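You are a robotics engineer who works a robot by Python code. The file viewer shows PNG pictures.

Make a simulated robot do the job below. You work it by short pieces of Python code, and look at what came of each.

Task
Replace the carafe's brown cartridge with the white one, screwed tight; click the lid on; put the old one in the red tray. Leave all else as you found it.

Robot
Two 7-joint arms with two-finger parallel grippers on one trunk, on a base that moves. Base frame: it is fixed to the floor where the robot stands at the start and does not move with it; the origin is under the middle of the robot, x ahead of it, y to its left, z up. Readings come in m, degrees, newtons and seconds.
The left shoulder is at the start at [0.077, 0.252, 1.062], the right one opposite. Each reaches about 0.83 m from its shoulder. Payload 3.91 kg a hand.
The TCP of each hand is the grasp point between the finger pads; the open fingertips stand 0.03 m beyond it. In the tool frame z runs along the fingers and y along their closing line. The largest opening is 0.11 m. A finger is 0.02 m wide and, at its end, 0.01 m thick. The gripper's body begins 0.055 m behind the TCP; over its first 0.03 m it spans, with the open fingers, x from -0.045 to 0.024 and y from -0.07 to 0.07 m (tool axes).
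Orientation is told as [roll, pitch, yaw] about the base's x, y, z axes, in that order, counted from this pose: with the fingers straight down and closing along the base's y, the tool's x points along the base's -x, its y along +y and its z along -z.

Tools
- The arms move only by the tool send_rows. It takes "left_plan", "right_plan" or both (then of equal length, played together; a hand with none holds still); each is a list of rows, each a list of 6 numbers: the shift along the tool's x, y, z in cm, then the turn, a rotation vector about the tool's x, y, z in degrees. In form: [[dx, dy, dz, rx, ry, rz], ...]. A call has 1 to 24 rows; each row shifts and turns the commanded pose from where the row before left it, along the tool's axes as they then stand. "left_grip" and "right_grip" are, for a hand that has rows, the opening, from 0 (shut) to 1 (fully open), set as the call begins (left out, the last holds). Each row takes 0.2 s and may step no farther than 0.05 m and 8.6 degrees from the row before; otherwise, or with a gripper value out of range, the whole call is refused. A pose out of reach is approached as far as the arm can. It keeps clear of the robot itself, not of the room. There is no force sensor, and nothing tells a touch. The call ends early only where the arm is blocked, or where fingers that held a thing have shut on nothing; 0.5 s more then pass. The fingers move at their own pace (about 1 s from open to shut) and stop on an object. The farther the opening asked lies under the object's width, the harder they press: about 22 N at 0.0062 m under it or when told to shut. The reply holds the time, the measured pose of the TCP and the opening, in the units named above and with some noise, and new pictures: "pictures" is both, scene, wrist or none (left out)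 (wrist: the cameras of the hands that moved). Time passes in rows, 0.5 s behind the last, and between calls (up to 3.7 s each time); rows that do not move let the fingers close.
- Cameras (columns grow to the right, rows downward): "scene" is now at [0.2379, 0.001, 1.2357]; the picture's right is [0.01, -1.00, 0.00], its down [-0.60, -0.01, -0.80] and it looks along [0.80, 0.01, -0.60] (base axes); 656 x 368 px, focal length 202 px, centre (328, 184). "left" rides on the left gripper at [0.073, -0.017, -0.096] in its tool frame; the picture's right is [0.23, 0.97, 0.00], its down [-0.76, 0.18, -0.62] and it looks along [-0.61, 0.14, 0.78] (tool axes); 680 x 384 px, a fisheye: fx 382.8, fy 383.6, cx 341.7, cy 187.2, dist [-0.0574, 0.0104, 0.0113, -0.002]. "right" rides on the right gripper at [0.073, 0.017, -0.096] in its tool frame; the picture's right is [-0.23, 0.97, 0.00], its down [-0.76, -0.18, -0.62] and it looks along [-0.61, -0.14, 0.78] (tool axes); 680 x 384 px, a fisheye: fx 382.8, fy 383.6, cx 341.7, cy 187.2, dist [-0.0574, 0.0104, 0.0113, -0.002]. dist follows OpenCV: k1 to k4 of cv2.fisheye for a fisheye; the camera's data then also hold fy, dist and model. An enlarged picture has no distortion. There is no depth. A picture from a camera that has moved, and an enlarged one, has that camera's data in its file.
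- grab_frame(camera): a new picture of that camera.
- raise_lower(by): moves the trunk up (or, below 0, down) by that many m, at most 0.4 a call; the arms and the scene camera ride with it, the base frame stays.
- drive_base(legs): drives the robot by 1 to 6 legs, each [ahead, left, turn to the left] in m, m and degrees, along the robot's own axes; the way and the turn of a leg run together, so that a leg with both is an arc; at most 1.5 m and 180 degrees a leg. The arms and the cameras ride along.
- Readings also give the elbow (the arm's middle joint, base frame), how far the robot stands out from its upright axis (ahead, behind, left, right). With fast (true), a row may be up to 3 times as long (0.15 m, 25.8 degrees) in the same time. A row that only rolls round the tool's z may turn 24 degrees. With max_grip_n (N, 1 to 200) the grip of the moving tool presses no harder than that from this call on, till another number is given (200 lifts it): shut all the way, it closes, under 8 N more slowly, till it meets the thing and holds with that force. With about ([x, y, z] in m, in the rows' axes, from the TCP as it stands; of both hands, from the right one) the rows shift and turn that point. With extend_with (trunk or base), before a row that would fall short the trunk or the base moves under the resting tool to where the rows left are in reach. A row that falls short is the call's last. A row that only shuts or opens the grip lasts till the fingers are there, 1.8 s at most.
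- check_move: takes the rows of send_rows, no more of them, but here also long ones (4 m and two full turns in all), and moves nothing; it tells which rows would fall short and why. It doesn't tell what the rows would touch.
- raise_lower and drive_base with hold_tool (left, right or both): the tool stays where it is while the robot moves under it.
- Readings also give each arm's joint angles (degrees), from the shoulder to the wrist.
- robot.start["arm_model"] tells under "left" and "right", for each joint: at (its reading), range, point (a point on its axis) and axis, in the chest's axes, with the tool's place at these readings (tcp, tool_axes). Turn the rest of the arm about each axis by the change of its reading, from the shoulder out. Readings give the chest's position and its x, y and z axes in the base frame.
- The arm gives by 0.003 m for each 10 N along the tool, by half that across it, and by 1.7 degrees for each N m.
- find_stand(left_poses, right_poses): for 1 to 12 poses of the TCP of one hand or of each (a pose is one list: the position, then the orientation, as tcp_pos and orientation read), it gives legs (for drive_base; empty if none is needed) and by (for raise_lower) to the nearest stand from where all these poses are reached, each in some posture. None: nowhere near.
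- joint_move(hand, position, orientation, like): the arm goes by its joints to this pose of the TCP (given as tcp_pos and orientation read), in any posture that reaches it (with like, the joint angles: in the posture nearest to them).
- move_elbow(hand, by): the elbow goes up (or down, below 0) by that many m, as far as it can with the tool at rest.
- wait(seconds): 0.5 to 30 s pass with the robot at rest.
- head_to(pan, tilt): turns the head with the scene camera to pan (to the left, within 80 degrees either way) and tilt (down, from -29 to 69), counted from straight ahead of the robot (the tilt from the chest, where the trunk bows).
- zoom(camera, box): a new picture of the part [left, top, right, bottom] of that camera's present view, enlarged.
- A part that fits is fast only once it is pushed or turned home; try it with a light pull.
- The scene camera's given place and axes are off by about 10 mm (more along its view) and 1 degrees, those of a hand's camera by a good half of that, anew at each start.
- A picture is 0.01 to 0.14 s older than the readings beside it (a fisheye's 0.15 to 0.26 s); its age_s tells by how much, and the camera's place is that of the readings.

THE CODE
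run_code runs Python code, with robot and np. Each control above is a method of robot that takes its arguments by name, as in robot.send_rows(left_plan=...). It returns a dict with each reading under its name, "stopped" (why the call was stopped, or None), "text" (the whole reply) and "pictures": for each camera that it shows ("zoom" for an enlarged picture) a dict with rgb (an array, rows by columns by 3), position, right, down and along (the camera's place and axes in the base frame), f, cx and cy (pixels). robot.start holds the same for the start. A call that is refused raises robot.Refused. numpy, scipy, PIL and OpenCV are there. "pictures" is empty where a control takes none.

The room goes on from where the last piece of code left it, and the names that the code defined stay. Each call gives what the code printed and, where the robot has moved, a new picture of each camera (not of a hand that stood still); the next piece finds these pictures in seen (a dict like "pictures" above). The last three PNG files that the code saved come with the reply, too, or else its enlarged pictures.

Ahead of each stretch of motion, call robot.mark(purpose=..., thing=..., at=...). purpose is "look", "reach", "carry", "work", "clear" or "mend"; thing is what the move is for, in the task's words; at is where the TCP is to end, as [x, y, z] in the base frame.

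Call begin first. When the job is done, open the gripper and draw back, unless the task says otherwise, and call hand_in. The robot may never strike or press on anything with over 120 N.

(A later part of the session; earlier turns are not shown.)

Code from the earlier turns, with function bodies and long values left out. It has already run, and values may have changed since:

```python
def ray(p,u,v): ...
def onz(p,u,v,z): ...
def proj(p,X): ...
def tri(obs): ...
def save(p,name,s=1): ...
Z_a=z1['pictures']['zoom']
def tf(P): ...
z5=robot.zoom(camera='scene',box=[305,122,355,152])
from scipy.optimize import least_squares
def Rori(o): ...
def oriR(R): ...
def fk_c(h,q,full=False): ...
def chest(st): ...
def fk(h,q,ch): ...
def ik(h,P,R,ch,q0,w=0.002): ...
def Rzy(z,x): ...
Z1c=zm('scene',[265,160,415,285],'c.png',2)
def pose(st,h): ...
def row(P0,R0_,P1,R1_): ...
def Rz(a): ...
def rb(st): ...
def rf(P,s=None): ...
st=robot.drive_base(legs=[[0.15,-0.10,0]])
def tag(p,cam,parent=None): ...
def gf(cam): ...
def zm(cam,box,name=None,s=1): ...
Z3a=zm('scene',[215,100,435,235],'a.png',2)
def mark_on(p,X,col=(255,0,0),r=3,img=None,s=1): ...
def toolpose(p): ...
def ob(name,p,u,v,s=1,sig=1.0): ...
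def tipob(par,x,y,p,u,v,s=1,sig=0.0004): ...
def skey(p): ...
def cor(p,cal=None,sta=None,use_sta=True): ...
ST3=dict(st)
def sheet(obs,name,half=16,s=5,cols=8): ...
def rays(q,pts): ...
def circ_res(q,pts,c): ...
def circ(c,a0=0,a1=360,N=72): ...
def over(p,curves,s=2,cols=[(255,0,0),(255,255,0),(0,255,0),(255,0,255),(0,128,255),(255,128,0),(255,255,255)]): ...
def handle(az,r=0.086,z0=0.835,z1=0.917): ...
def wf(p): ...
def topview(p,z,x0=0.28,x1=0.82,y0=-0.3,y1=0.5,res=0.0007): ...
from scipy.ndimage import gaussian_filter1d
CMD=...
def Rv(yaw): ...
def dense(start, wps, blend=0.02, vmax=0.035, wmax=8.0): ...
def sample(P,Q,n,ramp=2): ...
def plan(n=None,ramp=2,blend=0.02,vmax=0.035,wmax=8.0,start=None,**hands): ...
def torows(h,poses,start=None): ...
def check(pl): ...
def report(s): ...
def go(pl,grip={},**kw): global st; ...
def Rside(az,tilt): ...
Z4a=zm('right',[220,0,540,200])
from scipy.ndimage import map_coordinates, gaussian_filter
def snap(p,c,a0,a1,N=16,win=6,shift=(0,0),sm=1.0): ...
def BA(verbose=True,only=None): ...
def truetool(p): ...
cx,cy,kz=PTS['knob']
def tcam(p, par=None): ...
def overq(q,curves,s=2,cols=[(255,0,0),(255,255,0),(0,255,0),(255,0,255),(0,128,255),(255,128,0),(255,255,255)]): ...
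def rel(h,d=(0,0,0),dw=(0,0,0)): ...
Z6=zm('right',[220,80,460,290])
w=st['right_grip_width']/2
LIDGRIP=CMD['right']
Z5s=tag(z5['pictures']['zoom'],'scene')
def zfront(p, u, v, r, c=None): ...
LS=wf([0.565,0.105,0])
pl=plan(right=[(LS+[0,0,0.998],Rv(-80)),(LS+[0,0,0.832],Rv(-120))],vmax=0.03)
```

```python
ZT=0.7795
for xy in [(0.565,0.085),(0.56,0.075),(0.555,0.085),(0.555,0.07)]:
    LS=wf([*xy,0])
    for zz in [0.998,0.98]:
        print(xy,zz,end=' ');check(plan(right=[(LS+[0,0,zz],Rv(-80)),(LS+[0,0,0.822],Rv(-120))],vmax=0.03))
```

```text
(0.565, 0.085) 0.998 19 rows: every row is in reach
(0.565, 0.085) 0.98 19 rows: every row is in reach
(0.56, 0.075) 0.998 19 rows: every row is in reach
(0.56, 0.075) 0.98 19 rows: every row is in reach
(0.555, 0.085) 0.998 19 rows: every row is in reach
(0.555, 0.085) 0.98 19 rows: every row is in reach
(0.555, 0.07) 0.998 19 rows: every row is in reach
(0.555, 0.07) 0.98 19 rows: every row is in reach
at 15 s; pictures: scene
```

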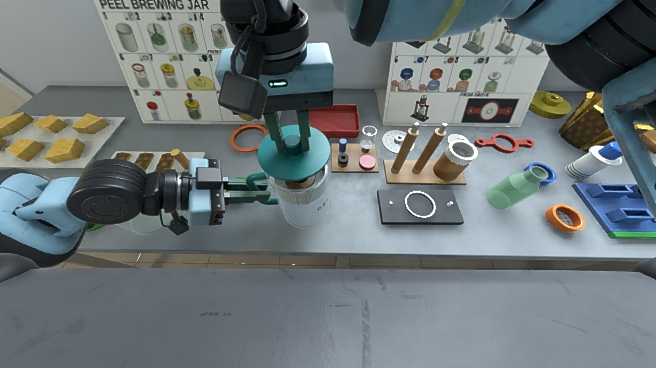

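```python
LS=wf([0.56,0.08,0])
pl=plan(right=[(LS+[0,0,0.998],Rv(-85)),(LS+[0,0,0.831],Rv(-120))],vmax=0.03)
check(pl)
robot.mark(purpose='carry',thing='lid',at=[float(LS[0]),float(LS[1]),0.822])
go(pl)
zm('right',[150,0,540,260],'a.png');Z8s=zm('scene',[250,120,350,215],'b.png',2);Z8l=zm('left',[380,30,640,220],'c.png',1.5)
```

```text
20 rows: every row is in reach
left tcp [0.9767 0.0917 0.8691] err mm [ 0.6 -0.9  0.1] rot err [0.1 0.3 0.4] w 0.0137 q [76.1, 72.4, -61.2, 137.5, 83.7, -29.8, -15.8] elbow [0.175 0.56  0.98 ]
right tcp [ 1.0931 -0.0329  0.8316] err mm [-1.2  2.   0.6] rot err [-0.3 -0.3  0.1] w 0.025 q [125.9, -7.0, -104.6, 59.8, -79.5, 78.8, 5.3] elbow [ 0.404 -0.183  1.072]
t 19.2 stopped None chest [0.6039, 0.0891, 1.072]
at 19 s; pictures: scene, right, a.png, b.png, c.png
```

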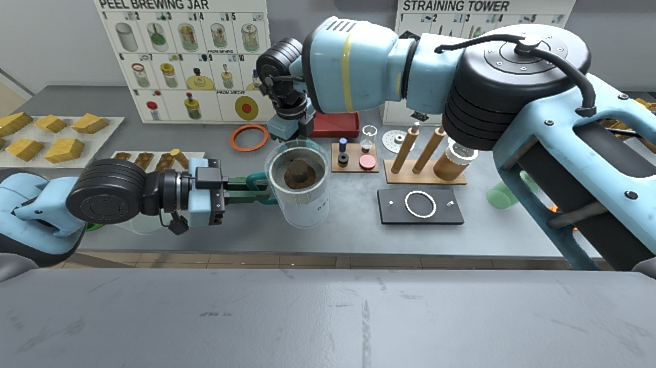

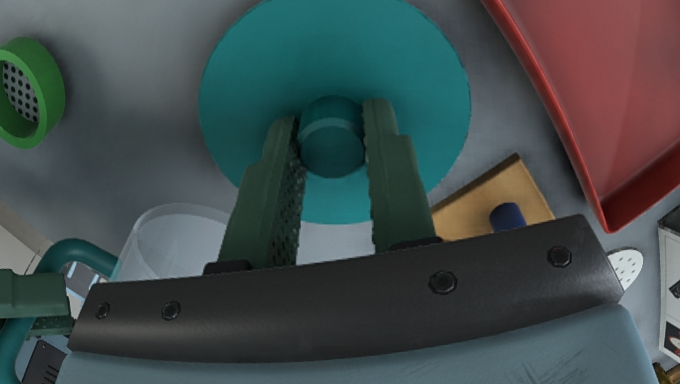

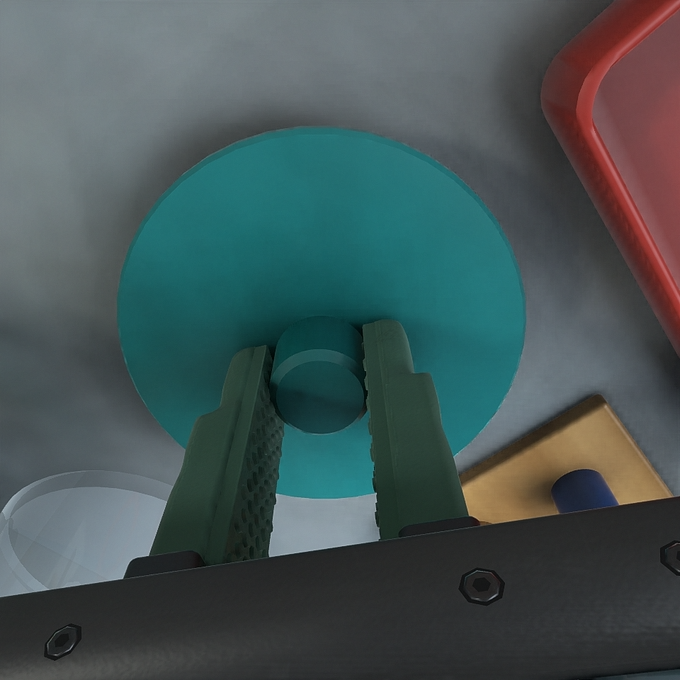

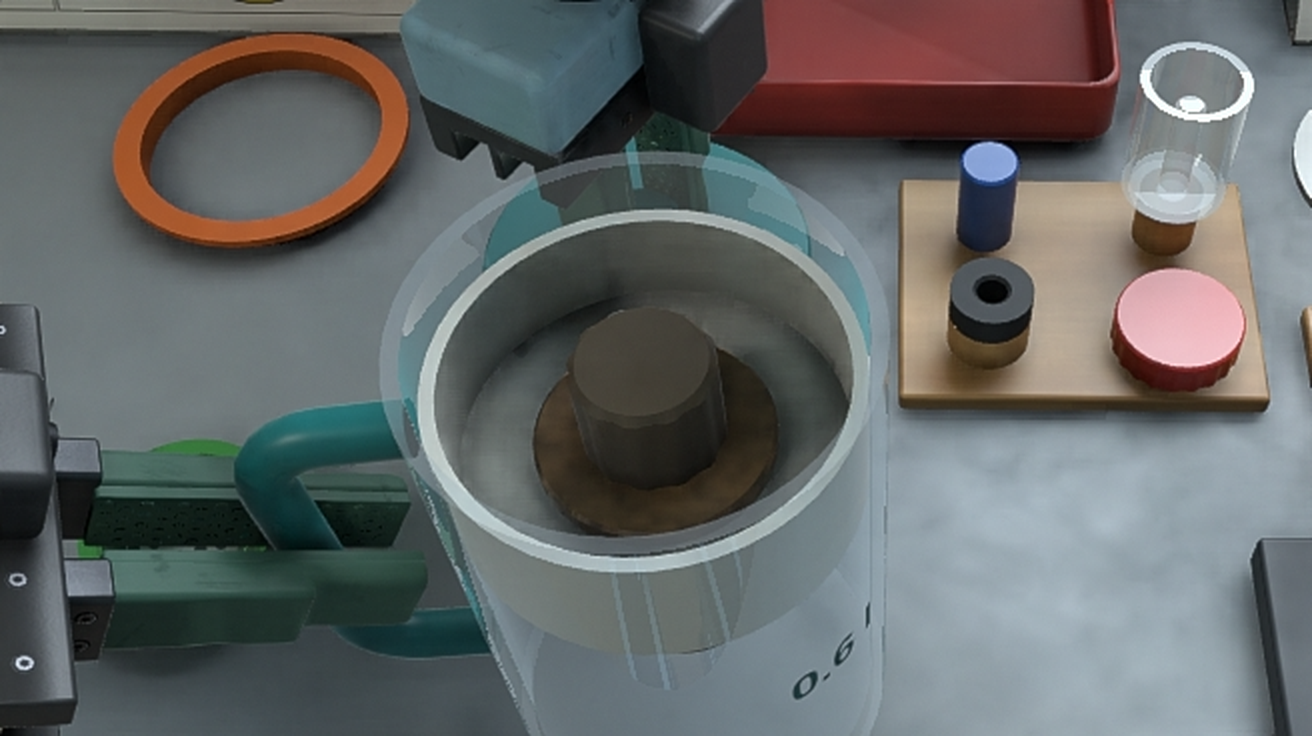

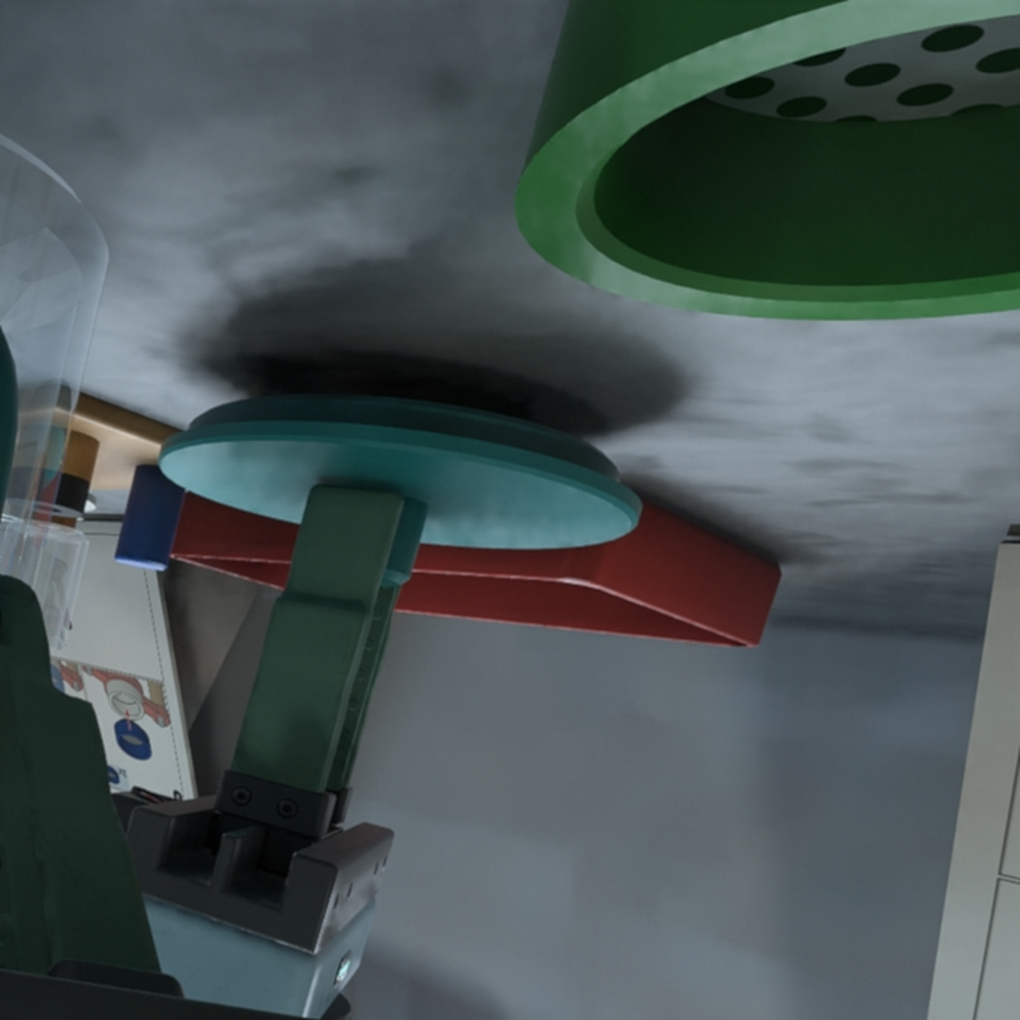

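```python
go({'right':[rel('right',dw=(0,0,-z)) for z in [0.004,0.0075,0.0098]]})
Z9l=zm('left',[380,30,640,220],'c.png',1)
cur=[circ([cx,cy,0.922,0.015]),circ([cx,cy,0.898,0.029]),circ([cx,cy,0.9394,0.055]),circ([cx,cy,0.9394,0.0515]),circ([cx,cy,0.9246,0.05]),circ([cx,cy,0.9246,0.0465])]
save(over(Z8s,cur),'a.png')
```

```text
left tcp [0.9767 0.0917 0.8691] err mm [ 0.6 -0.9  0.1] rot err [0.1 0.3 0.4] w 0.0137 q [76.1, 72.4, -61.2, 137.5, 83.7, -29.8, -15.8] elbow [0.175 0.56  0.98 ]
right tcp [ 1.0925 -0.0337  0.8201] err mm [-1.8  1.2 -1.1] rot err [-0.3 -0.3  0.2] w 0.025 q [124.9, -7.3, -105.1, 59.0, -80.0, 78.1, 4.8] elbow [ 0.405 -0.183  1.07 ]
t 20.1 stopped None chest [0.6039, 0.0891, 1.0719]
at 20 s; pictures: scene, right, c.png, a.png
```

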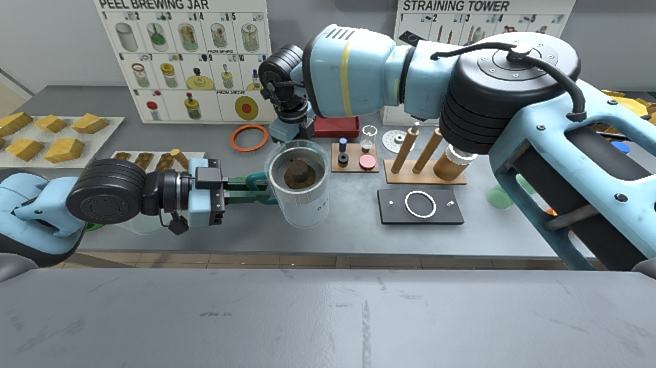

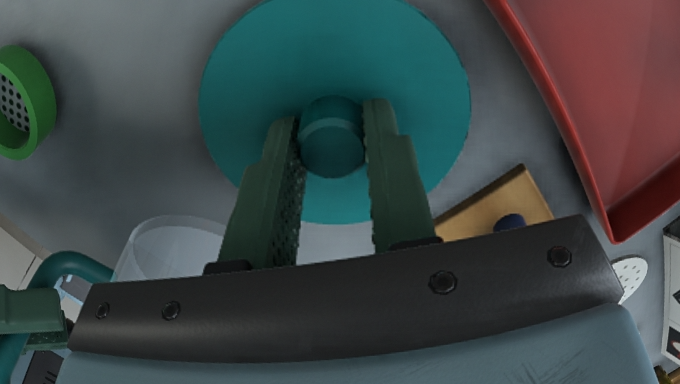

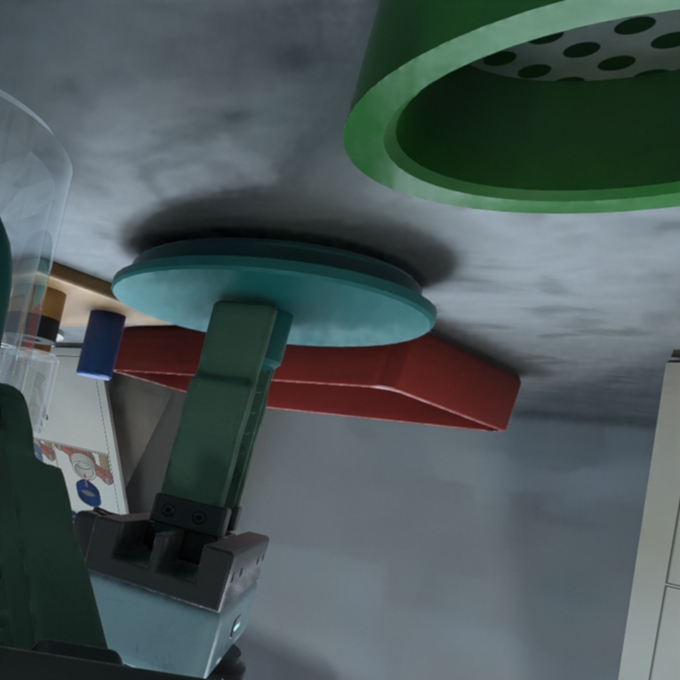

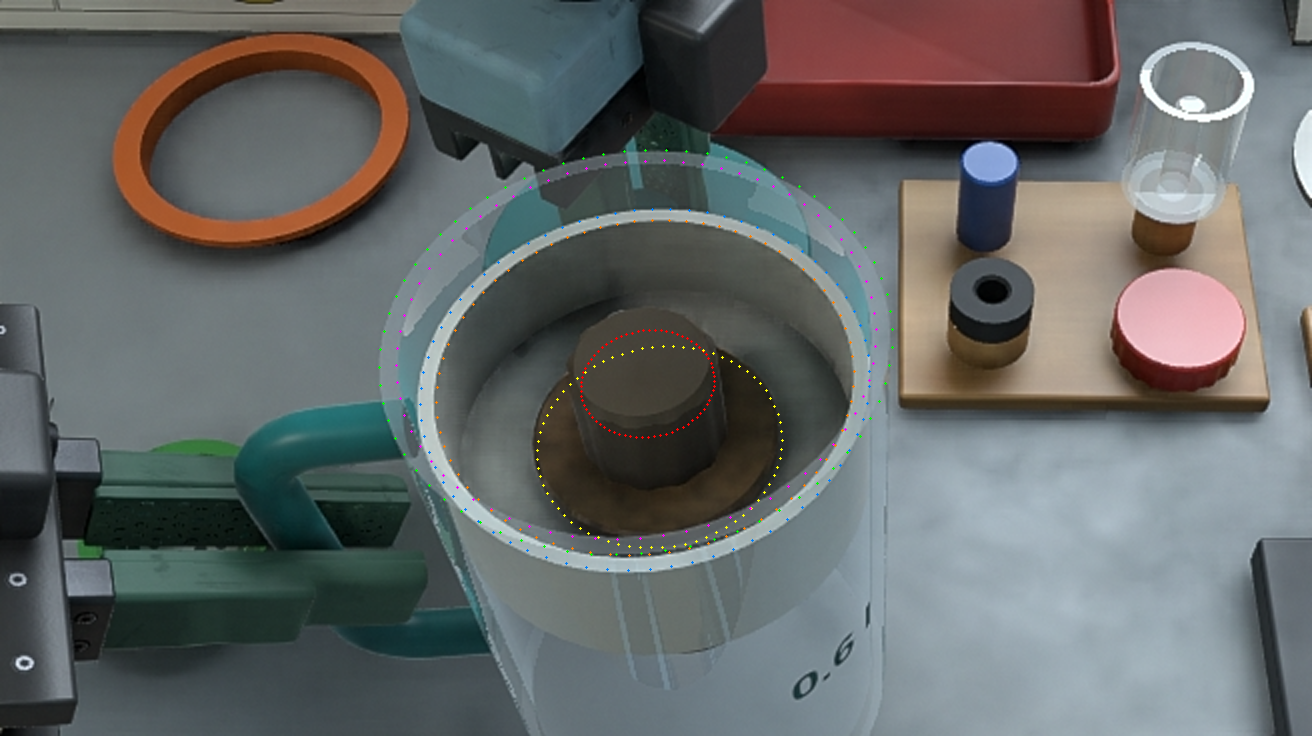

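```python
LIDPUT=CMD['right']
CA=np.array([LIDGRIP[0][0],LIDGRIP[0][1],0])
robot.mark(purpose='clear',thing='lid',at=[float(LS[0]),float(LS[1]),0.99])
go({'right':[CMD['right']]},grip={'right':0.45})
Z9m=zm('left',[380,30,640,220]);save(np.hstack([Z9l['rgb'],Z9m['rgb']]),'c.png')
for y0 in [-240,-250]:
    pl=plan(right=[(LS+[0,0,0.86],Rv(-124)),(LS+[0,0,0.995],Rv(-175)),(CA+[0,0,0.985],Rv(y0))],vmax=0.035)
    check(pl)
    check({'right':[(LS+[0,0,0.995],Rv(-175)),(CA+[0,0,0.985],Rv(y0))]+[(CA+[0,0,0.934],Rv(y)) for y in np.linspace(y0,y0+340,18)]})
```

```text
left tcp [0.9767 0.0917 0.8691] err mm [ 0.6 -0.9  0.1] rot err [0.1 0.3 0.4] w 0.0137 q [76.1, 72.4, -61.2, 137.5, 83.7, -29.8, -15.8] elbow [0.175 0.56  0.98 ]
right tcp [ 1.0926 -0.0337  0.8202] err mm [-1.7  1.2 -1. ] rot err [-0.3 -0.3  0.2] w 0.0498 q [124.8, -7.3, -105.1, 59.0, -80.0, 78.1, 4.8] elbow [ 0.405 -0.183  1.07 ]
t 20.7 stopped None chest [0.6038, 0.0891, 1.0719]
18 rows: every row is in reach
20 rows: right hand would fall short: row 20 (row 20: joint 7 at its end (1 is at the shoulder); short by 0.0 m and 13.0 degrees; another posture of the arm reaches the last pose; with extend_with the robot looks for a place from which the rows are in reach)
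19 rows: every row is in reach
20 rows: every row is in reach
at 21 s; pictures: scene, right, c.png
```

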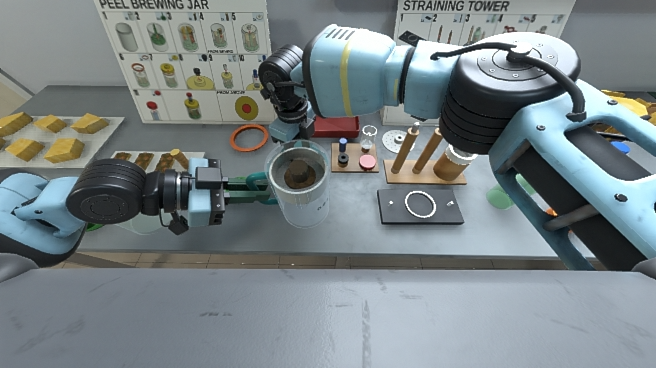

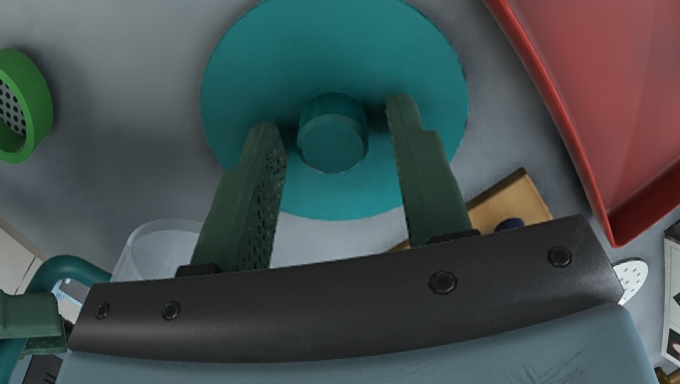

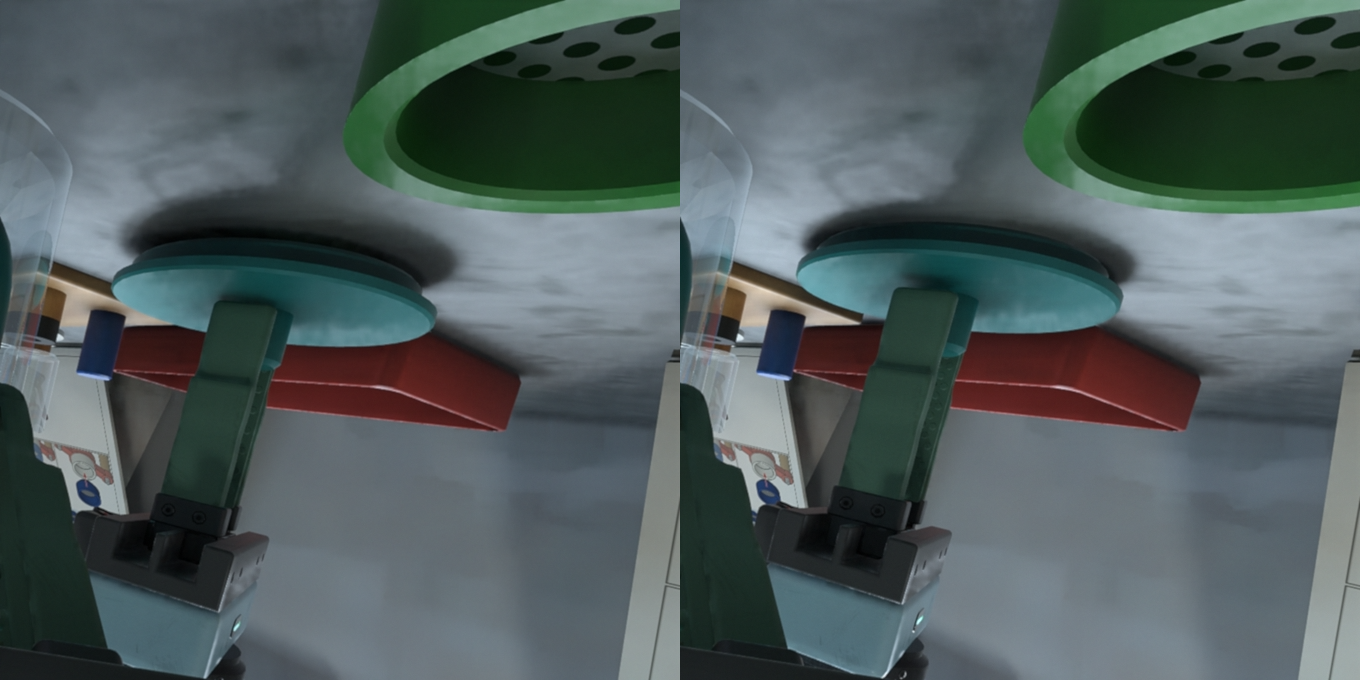

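```python
def hold(pl,k=1): return {h:ps+[ps[-1]]*k for h,ps in pl.items()}
Z10=zm('right',[180,0,490,240]); R10=gf('right'); print(Z10['age_s'],R10['age_s'])
pl=plan(right=[(LS+[0,0,0.86],Rv(-124)),(LS+[0,0,0.998],Rv(-175)),(CA+[0,0,0.985],Rv(-248))],vmax=0.035)
for P,R in pl['right']: print(rf(P,ST3).round(3),end=' ')
robot.mark(purpose='reach',thing='brown cartridge',at=[float(CA[0]),float(CA[1]),0.935])
go(hold(pl,1))
Z11=zm('right',[190,0,480,250]);R11=gf('right');print(Z11['age_s'])
T=0.985
save(overq(tcam(Z11),[circ([0,0,T-0.930,0.015]),circ([0,0,T-0.900,0.029]),circ([0,0,T-0.9246,0.05]),circ([0,0,T-0.9246,0.0465]),circ([0,0,T-0.9394,0.055])],1.5),'a.png')
```

```text
0.236 0.236
[0.56  0.08  0.832] [0.56  0.08  0.853] [0.56  0.08  0.878] [0.56  0.08  0.899] [0.56  0.08  0.921] [0.56  0.08  0.942] [0.56  0.08  0.963] [0.559 0.08  0.983] [0.553 0.079 0.995] [0.539 0.077 0.996] [0.524 0.074 0.995] [0.508 0.071 0.993] [0.493 0.069 0.992] [0.478 0.066 0.991] [0.462 0.063 0.989] [0.447 0.061 0.988] [0.431 0.058 0.986] [0.421 0.057 0.985] [0.416 0.056 0.985] left tcp [0.9766 0.0917 0.8691] err mm [ 0.5 -0.9  0.1] rot err [0.1 0.3 0.4] w 0.0137 q [76.1, 72.4, -61.2, 137.5, 83.7, -29.9, -15.8] elbow [0.175 0.56  0.98 ]
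right tcp [ 0.9498 -0.0003  0.9846] err mm [-2.5 -0.2 -0.4] rot err [-0.  -0.3 -0.3] w 0.0498 q [155.1, 3.5, -104.9, 97.2, -58.2, 75.3, 153.4] elbow [ 0.364 -0.246  1.236]
t 24.9 stopped None chest [0.6038, 0.0891, 1.0718]
0.237
at 25 s; pictures: scene, right, a.png
```

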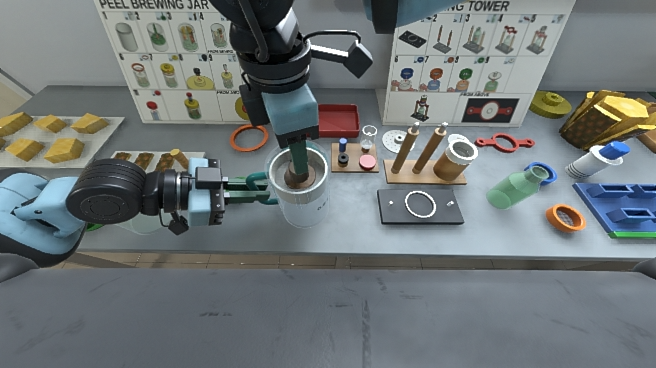

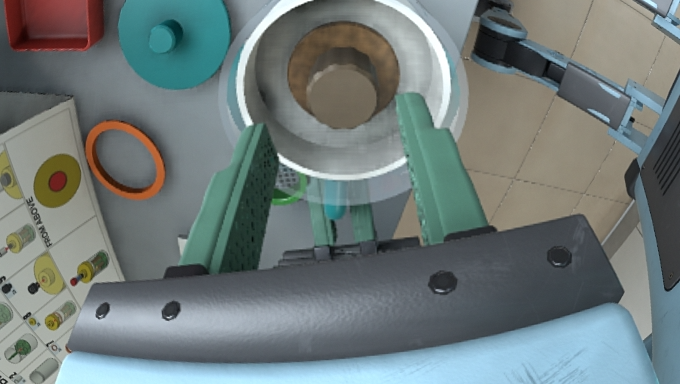

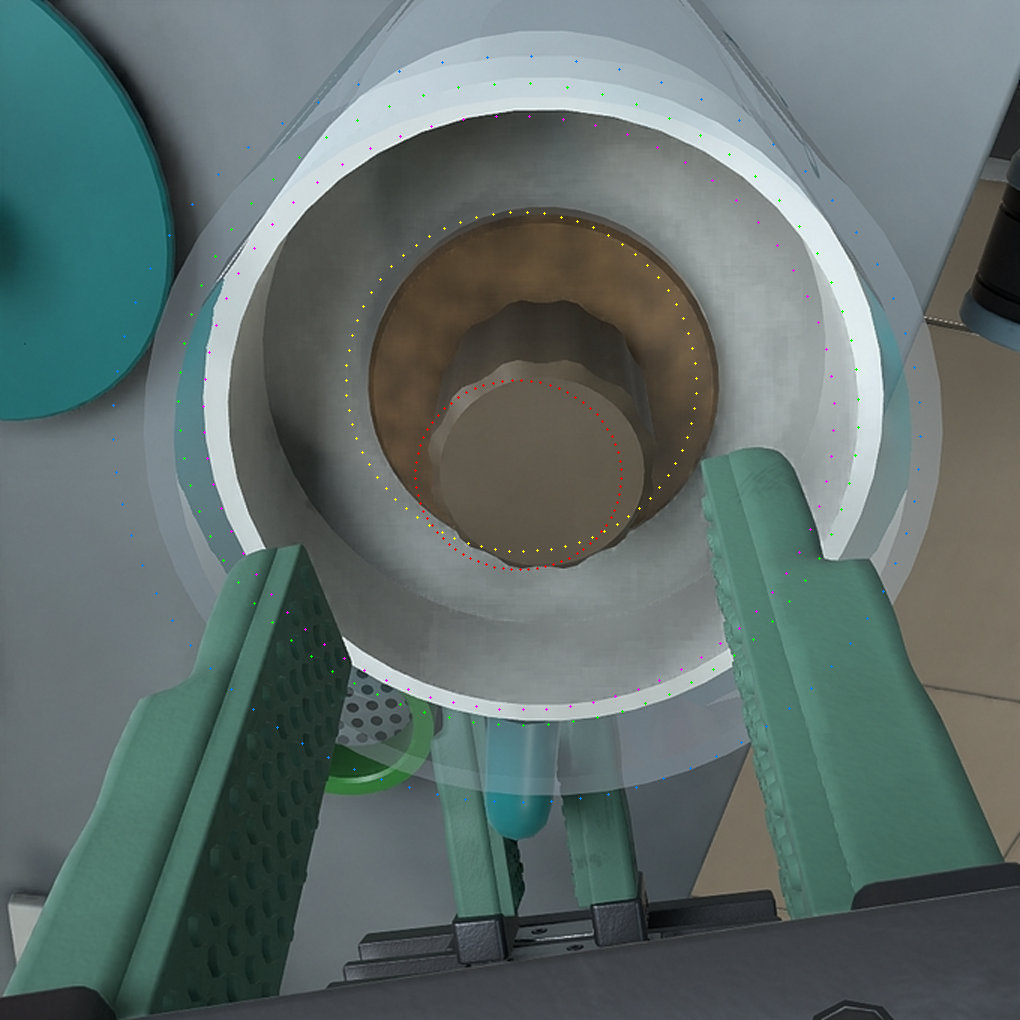

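```python
st=robot.wait(seconds=0.5);report(st)
Z12=zm('right',[190,0,480,250]);R12=gf('right')
def snapq(q,c,a0,a1,N=16,win=6,sm=1.0):
    uv=proj(q,circ(c,a0,a1,N)); uv2=proj(q,circ(c,a0+.5,a1+.5,N))
    t=uv2-uv; t/=np.linalg.norm(t,axis=1)[:,None]; nn=np.c_[t[:,1],-t[:,0]]
    img=gaussian_filter(q['rgb'].astype(float),(sm,sm,0)); s=np.arange(-win,win+.01,.25); out=[]
    for x,m in zip(uv,nn):
        L=x+s[:,None]*m
        if L.min()<0 or L[:,0].max()>img.shape[1]-1 or L[:,1].max()>img.shape[0]-1: continue
        val=np.stack([map_coordinates(img[...,k],[L[:,1],L[:,0]],order=1) for k in range(3)],1)
        g=gaussian_filter1d(np.linalg.norm(np.gradient(val,axis=0),axis=1),2); out.append(L[np.argmax(g)])
    return np.array(out).reshape(-1,2)
def fitc(q,c,arcs,free=(0,1,2),wins=(8,4,3)):
    c=np.array(c,float); free=list(free)
    for w in wins:
        pts=np.vstack([snapq(q,c,a0,a1,max(4,int(abs(a1-a0)/5)),w) for a0,a1 in arcs])
        def f(x): d=c.copy(); d[free]=x; return circ_res(q,pts,d)
        r=least_squares(f,c[free],loss='cauchy',f_scale=max(.5,w/5),x_scale=0.01); c[free]=r.x
    return c,float(np.median(np.abs(r.fun)))
for Z in [Z11,Z12]:
    q=tcam(Z); c,e_=fitc(q,[0.0003,0.0035,0.0604,0.0465],[(-85,85),(160,205)]); print(c,e_)
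x,y,z=c[:3]
save(overq(q,[circ([x,y,z-0.0054,0.015]),circ([x,y,z+.0246,0.029]),circ([x,y,z,0.05]),circ(c),circ([x,y,z-.0148,0.055])],1.5),'a.png')
Z12s=zm('scene',[250,100,350,215]);P,R=pose(st,'right');w=st['right_grip_width']/2
save(over(Z12s,[np.array([P+R@np.array([x,y,.03]) for x in np.linspace(-.01,.01,9) for y in(-w,w)]),circ([cx,cy,0.9246,0.0465])]),'b.png')
print(fitc(cor(Z8s),[cx,cy,0.9246,0.0465],[(-120,80)],free=(0,1,3)),fitc(cor(Z8s),[cx,cy,0.9246,0.05],[(-180,180)],free=(0,1,3),wins=(3,2)))
```

```text
left tcp [0.9766 0.0917 0.8691] err mm [ 0.5 -0.9  0.1] rot err [0.1 0.3 0.4] w 0.0137 q [76.1, 72.4, -61.2, 137.5, 83.7, -29.8, -15.8] elbow [0.175 0.56  0.98 ]
right tcp [ 0.9499 -0.0004  0.9846] err mm [-2.4 -0.3 -0.4] rot err [-0.  -0.2  0. ] w 0.0498 q [155.1, 3.5, -104.9, 97.2, -58.2, 75.4, 153.2] elbow [ 0.364 -0.246  1.236]
t 25.4 stopped None chest [0.6038, 0.0891, 1.0718]
[-0.0003  0.0035  0.0611  0.0465] 0.17213087984197056
[0.0028 0.0034 0.0558 0.0465] 1.1704710905511717
(array([ 0.9512, -0.    ,  0.9246,  0.0467]), 0.03628231679778077) (array([ 0.9513, -0.0001,  0.9246,  0.0503]), 0.029909448905569805)
at 25 s; pictures: scene, a.png, b.png
```

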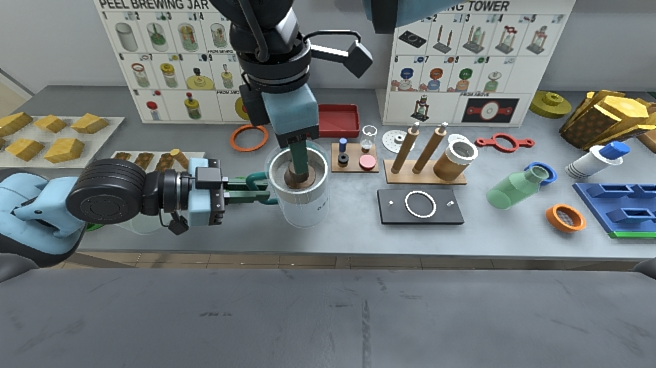

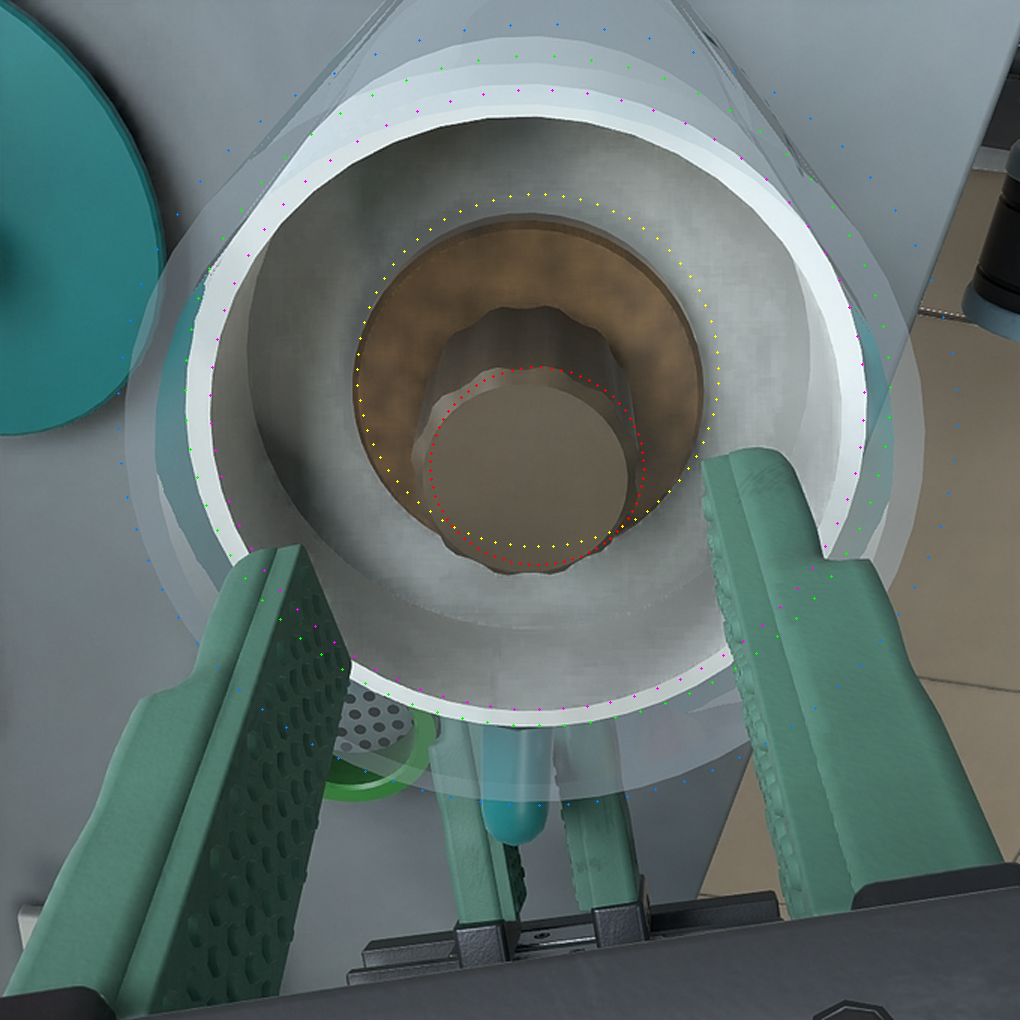

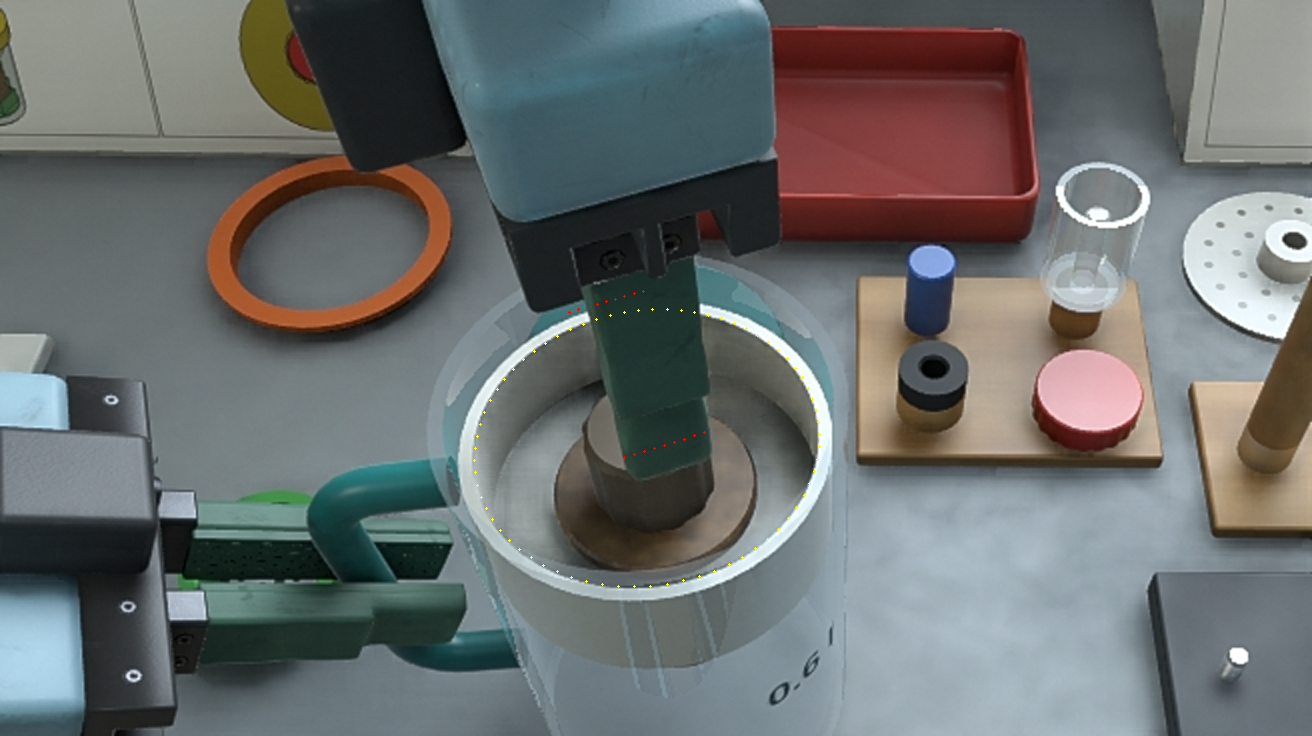

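```python
c,e_=fitc(tcam(Z12),[-0.001,0.0008,0.061,0.0467],[(-85,85),(160,205)]); print(c,e_)
d=CMD['right'][1]@np.array([c[0],c[1],0]); print(d)
CA=CA+d*0.8; CA[2]=0
go(plan(n=6,right=[(CA+[0,0,0.934],Rv(-248))]))
st=robot.wait(seconds=0.5)
Z13=zm('right',[170,20,500,270]);q=tcam(Z13)
c,e_=fitc(q,[0,0,0.0104,0.0467],[(-60,60)]); print(c,e_)
x,y,z=c[:3]
save(overq(q,[circ([x,y,z-0.0054,0.015]),circ([x,y,z+.0246,0.029]),circ([x,y,z,0.0503]),circ(c),circ([x,y,z-.0148,0.055])],1.5),'a.png')
Z13s=zm('scene',[200,100,380,225],'b.png',2)
```

```text
[-0.0006  0.0009  0.0609  0.0467] 0.1303710607410104
[-0.0009  0.0006  0.    ]
left tcp [0.9766 0.0917 0.8691] err mm [ 0.5 -0.9  0.1] rot err [0.1 0.3 0.4] w 0.0137 q [76.1, 72.4, -61.2, 137.5, 83.7, -29.8, -15.8] elbow [0.175 0.56  0.98 ]
right tcp [ 0.9499 -0.0002  0.9352] err mm [-1.7 -0.7  1.2] rot err [-0.  -0.2  0. ] w 0.0498 q [151.3, 2.3, -108.7, 99.7, -62.8, 70.1, 155.6] elbow [ 0.372 -0.236  1.216]
t 26.8 stopped None chest [0.6038, 0.0891, 1.0718]
[-0.0001  0.0002  0.0106  0.0467] 0.1674721963518587
at 27 s; pictures: scene, right, a.png, b.png
```

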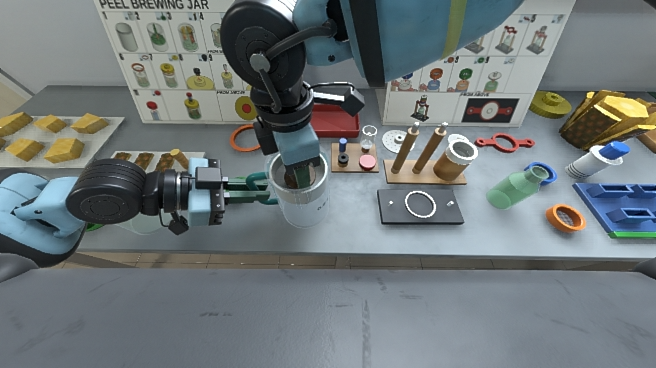

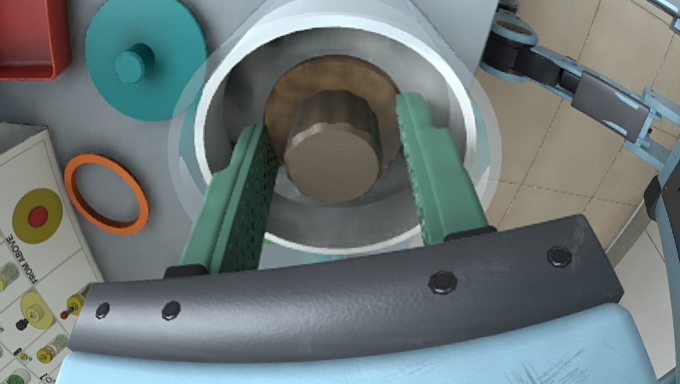

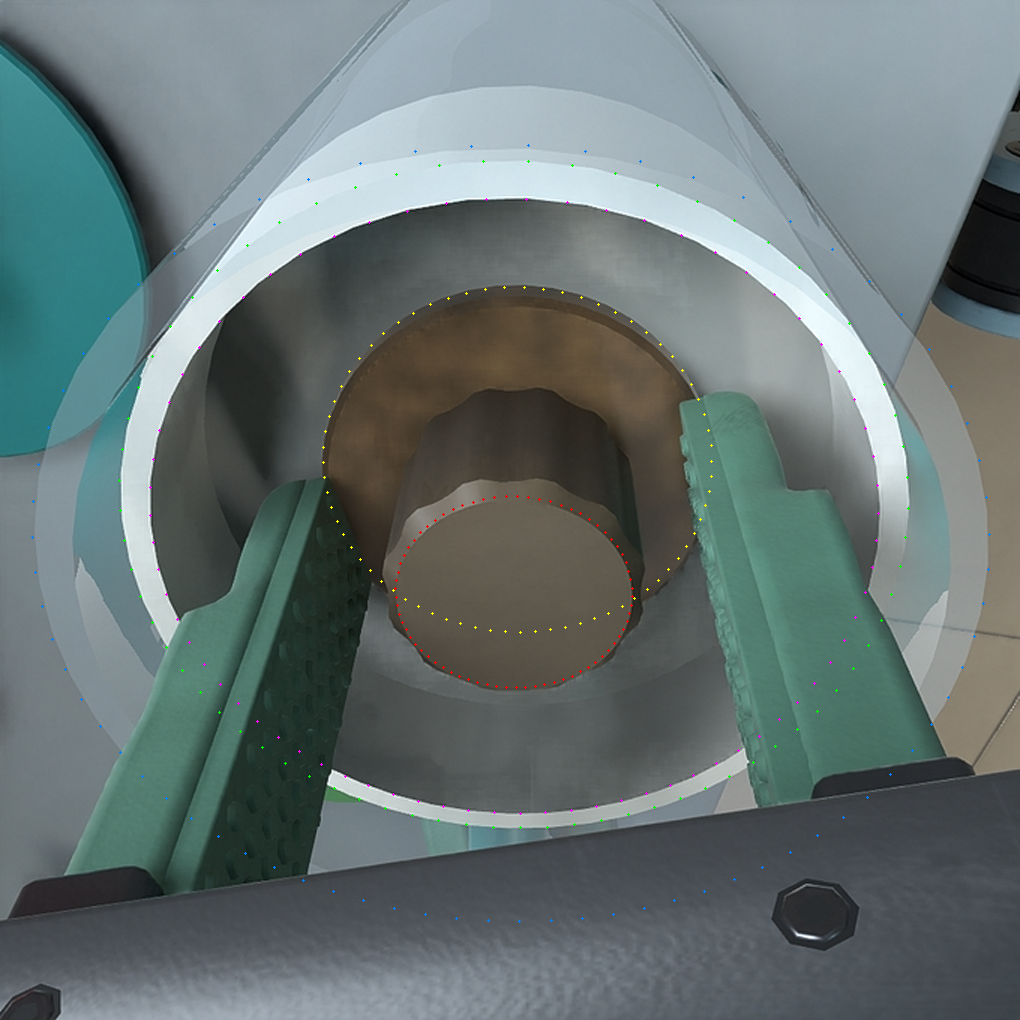

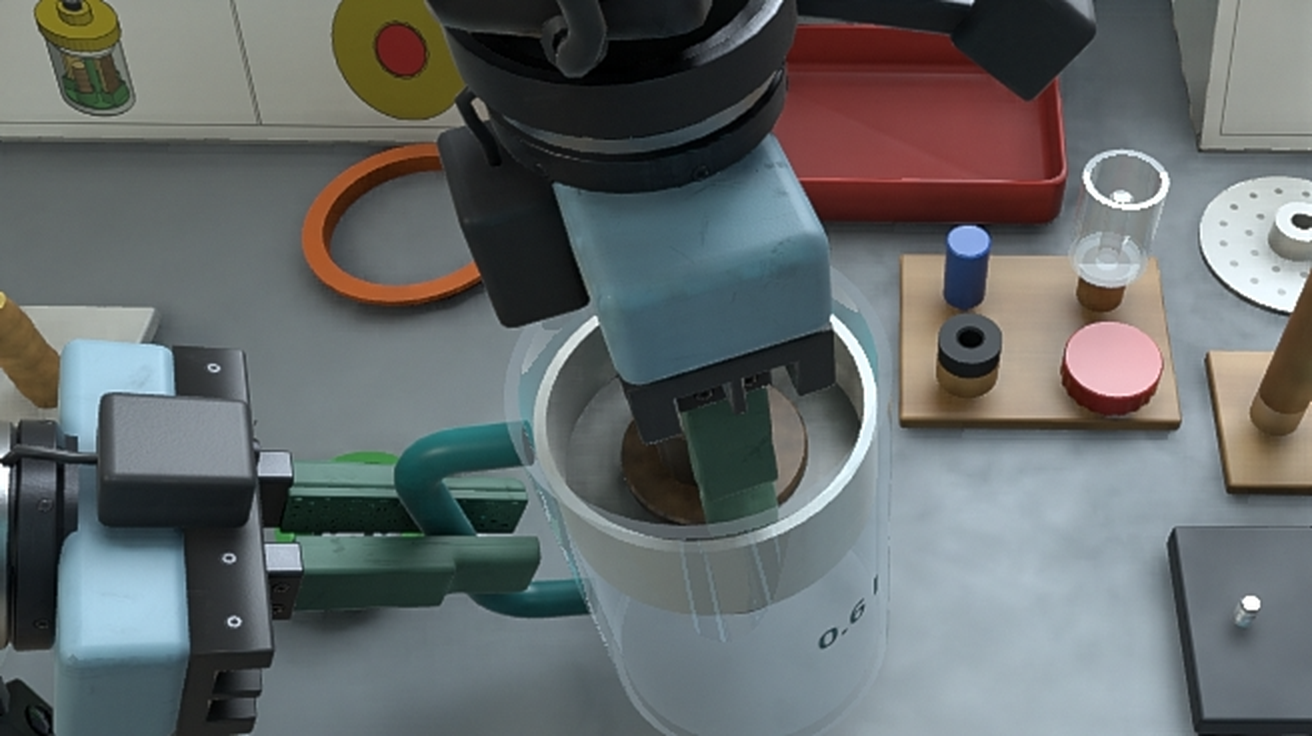

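```python
go({'right':[CMD['right']]},grip={'right':0})
LB=[170,0,450,270]; SB=[200,100,380,225]; RBX=[170,20,500,270]
Z14l=zm('left',LB);Z14=zm('right',RBX)
OLDGRIP=CMD['right']; YAW=-248.
def turn(deg,dz=0,step=8.0,dxy=(0,0)):
    global YAW
    n=int(np.ceil(abs(deg)/step)); P=CMD['right'][0]
    ps=[(P+np.array([dxy[0],dxy[1],dz])*(i+1)/n,Rv(YAW+deg*(i+1)/n)) for i in range(n)]
    YAW+=deg; return {'right':ps}
robot.mark(purpose='work',thing='brown cartridge',at=[float(CA[0]),float(CA[1]),0.938])
go(turn(96,0.001))
st=robot.wait(seconds=0.5)
Z15l=zm('left',LB);Z15=zm('right',RBX)
save(np.hstack([Z14l['rgb'],Z15l['rgb']]),'a.png');save(np.hstack([Z14['rgb'],Z15['rgb']]),'b.png');Z15s=zm('scene',SB,'c.png',2)
```

```text
left tcp [0.9766 0.0917 0.8691] err mm [ 0.5 -0.9  0.1] rot err [0.1 0.3 0.4] w 0.0137 q [76.1, 72.4, -61.2, 137.5, 83.7, -29.9, -15.8] elbow [0.175 0.56  0.98 ]
right tcp [0.9495 0.     0.9352] err mm [-2.1 -0.5  1.2] rot err [-0.1 -0.1  0.1] w 0.0332 q [151.3, 2.3, -108.6, 99.6, -62.6, 70.2, 155.5] elbow [ 0.372 -0.236  1.216]
t 28.3 stopped None chest [0.6037, 0.0891, 1.0718]
left tcp [0.9767 0.0918 0.8691] err mm [ 0.6 -0.8  0.1] rot err [0.2 0.3 0.5] w 0.0137 q [76.0, 72.5, -61.2, 137.5, 83.5, -29.7, -15.6] elbow [0.175 0.56  0.98 ]
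right tcp [0.9493 0.0002 0.9344] err mm [-2.3 -0.3 -0.6] rot err [0.  0.  0.3] w 0.0332 q [141.4, 4.8, -98.6, 99.6, -72.1, 80.3, 63.5] elbow [ 0.393 -0.249  1.168]
t 31.2 stopped None chest [0.6036, 0.0889, 1.0721]
at 32 s; pictures: scene, right, a.png, b.png, c.png
```

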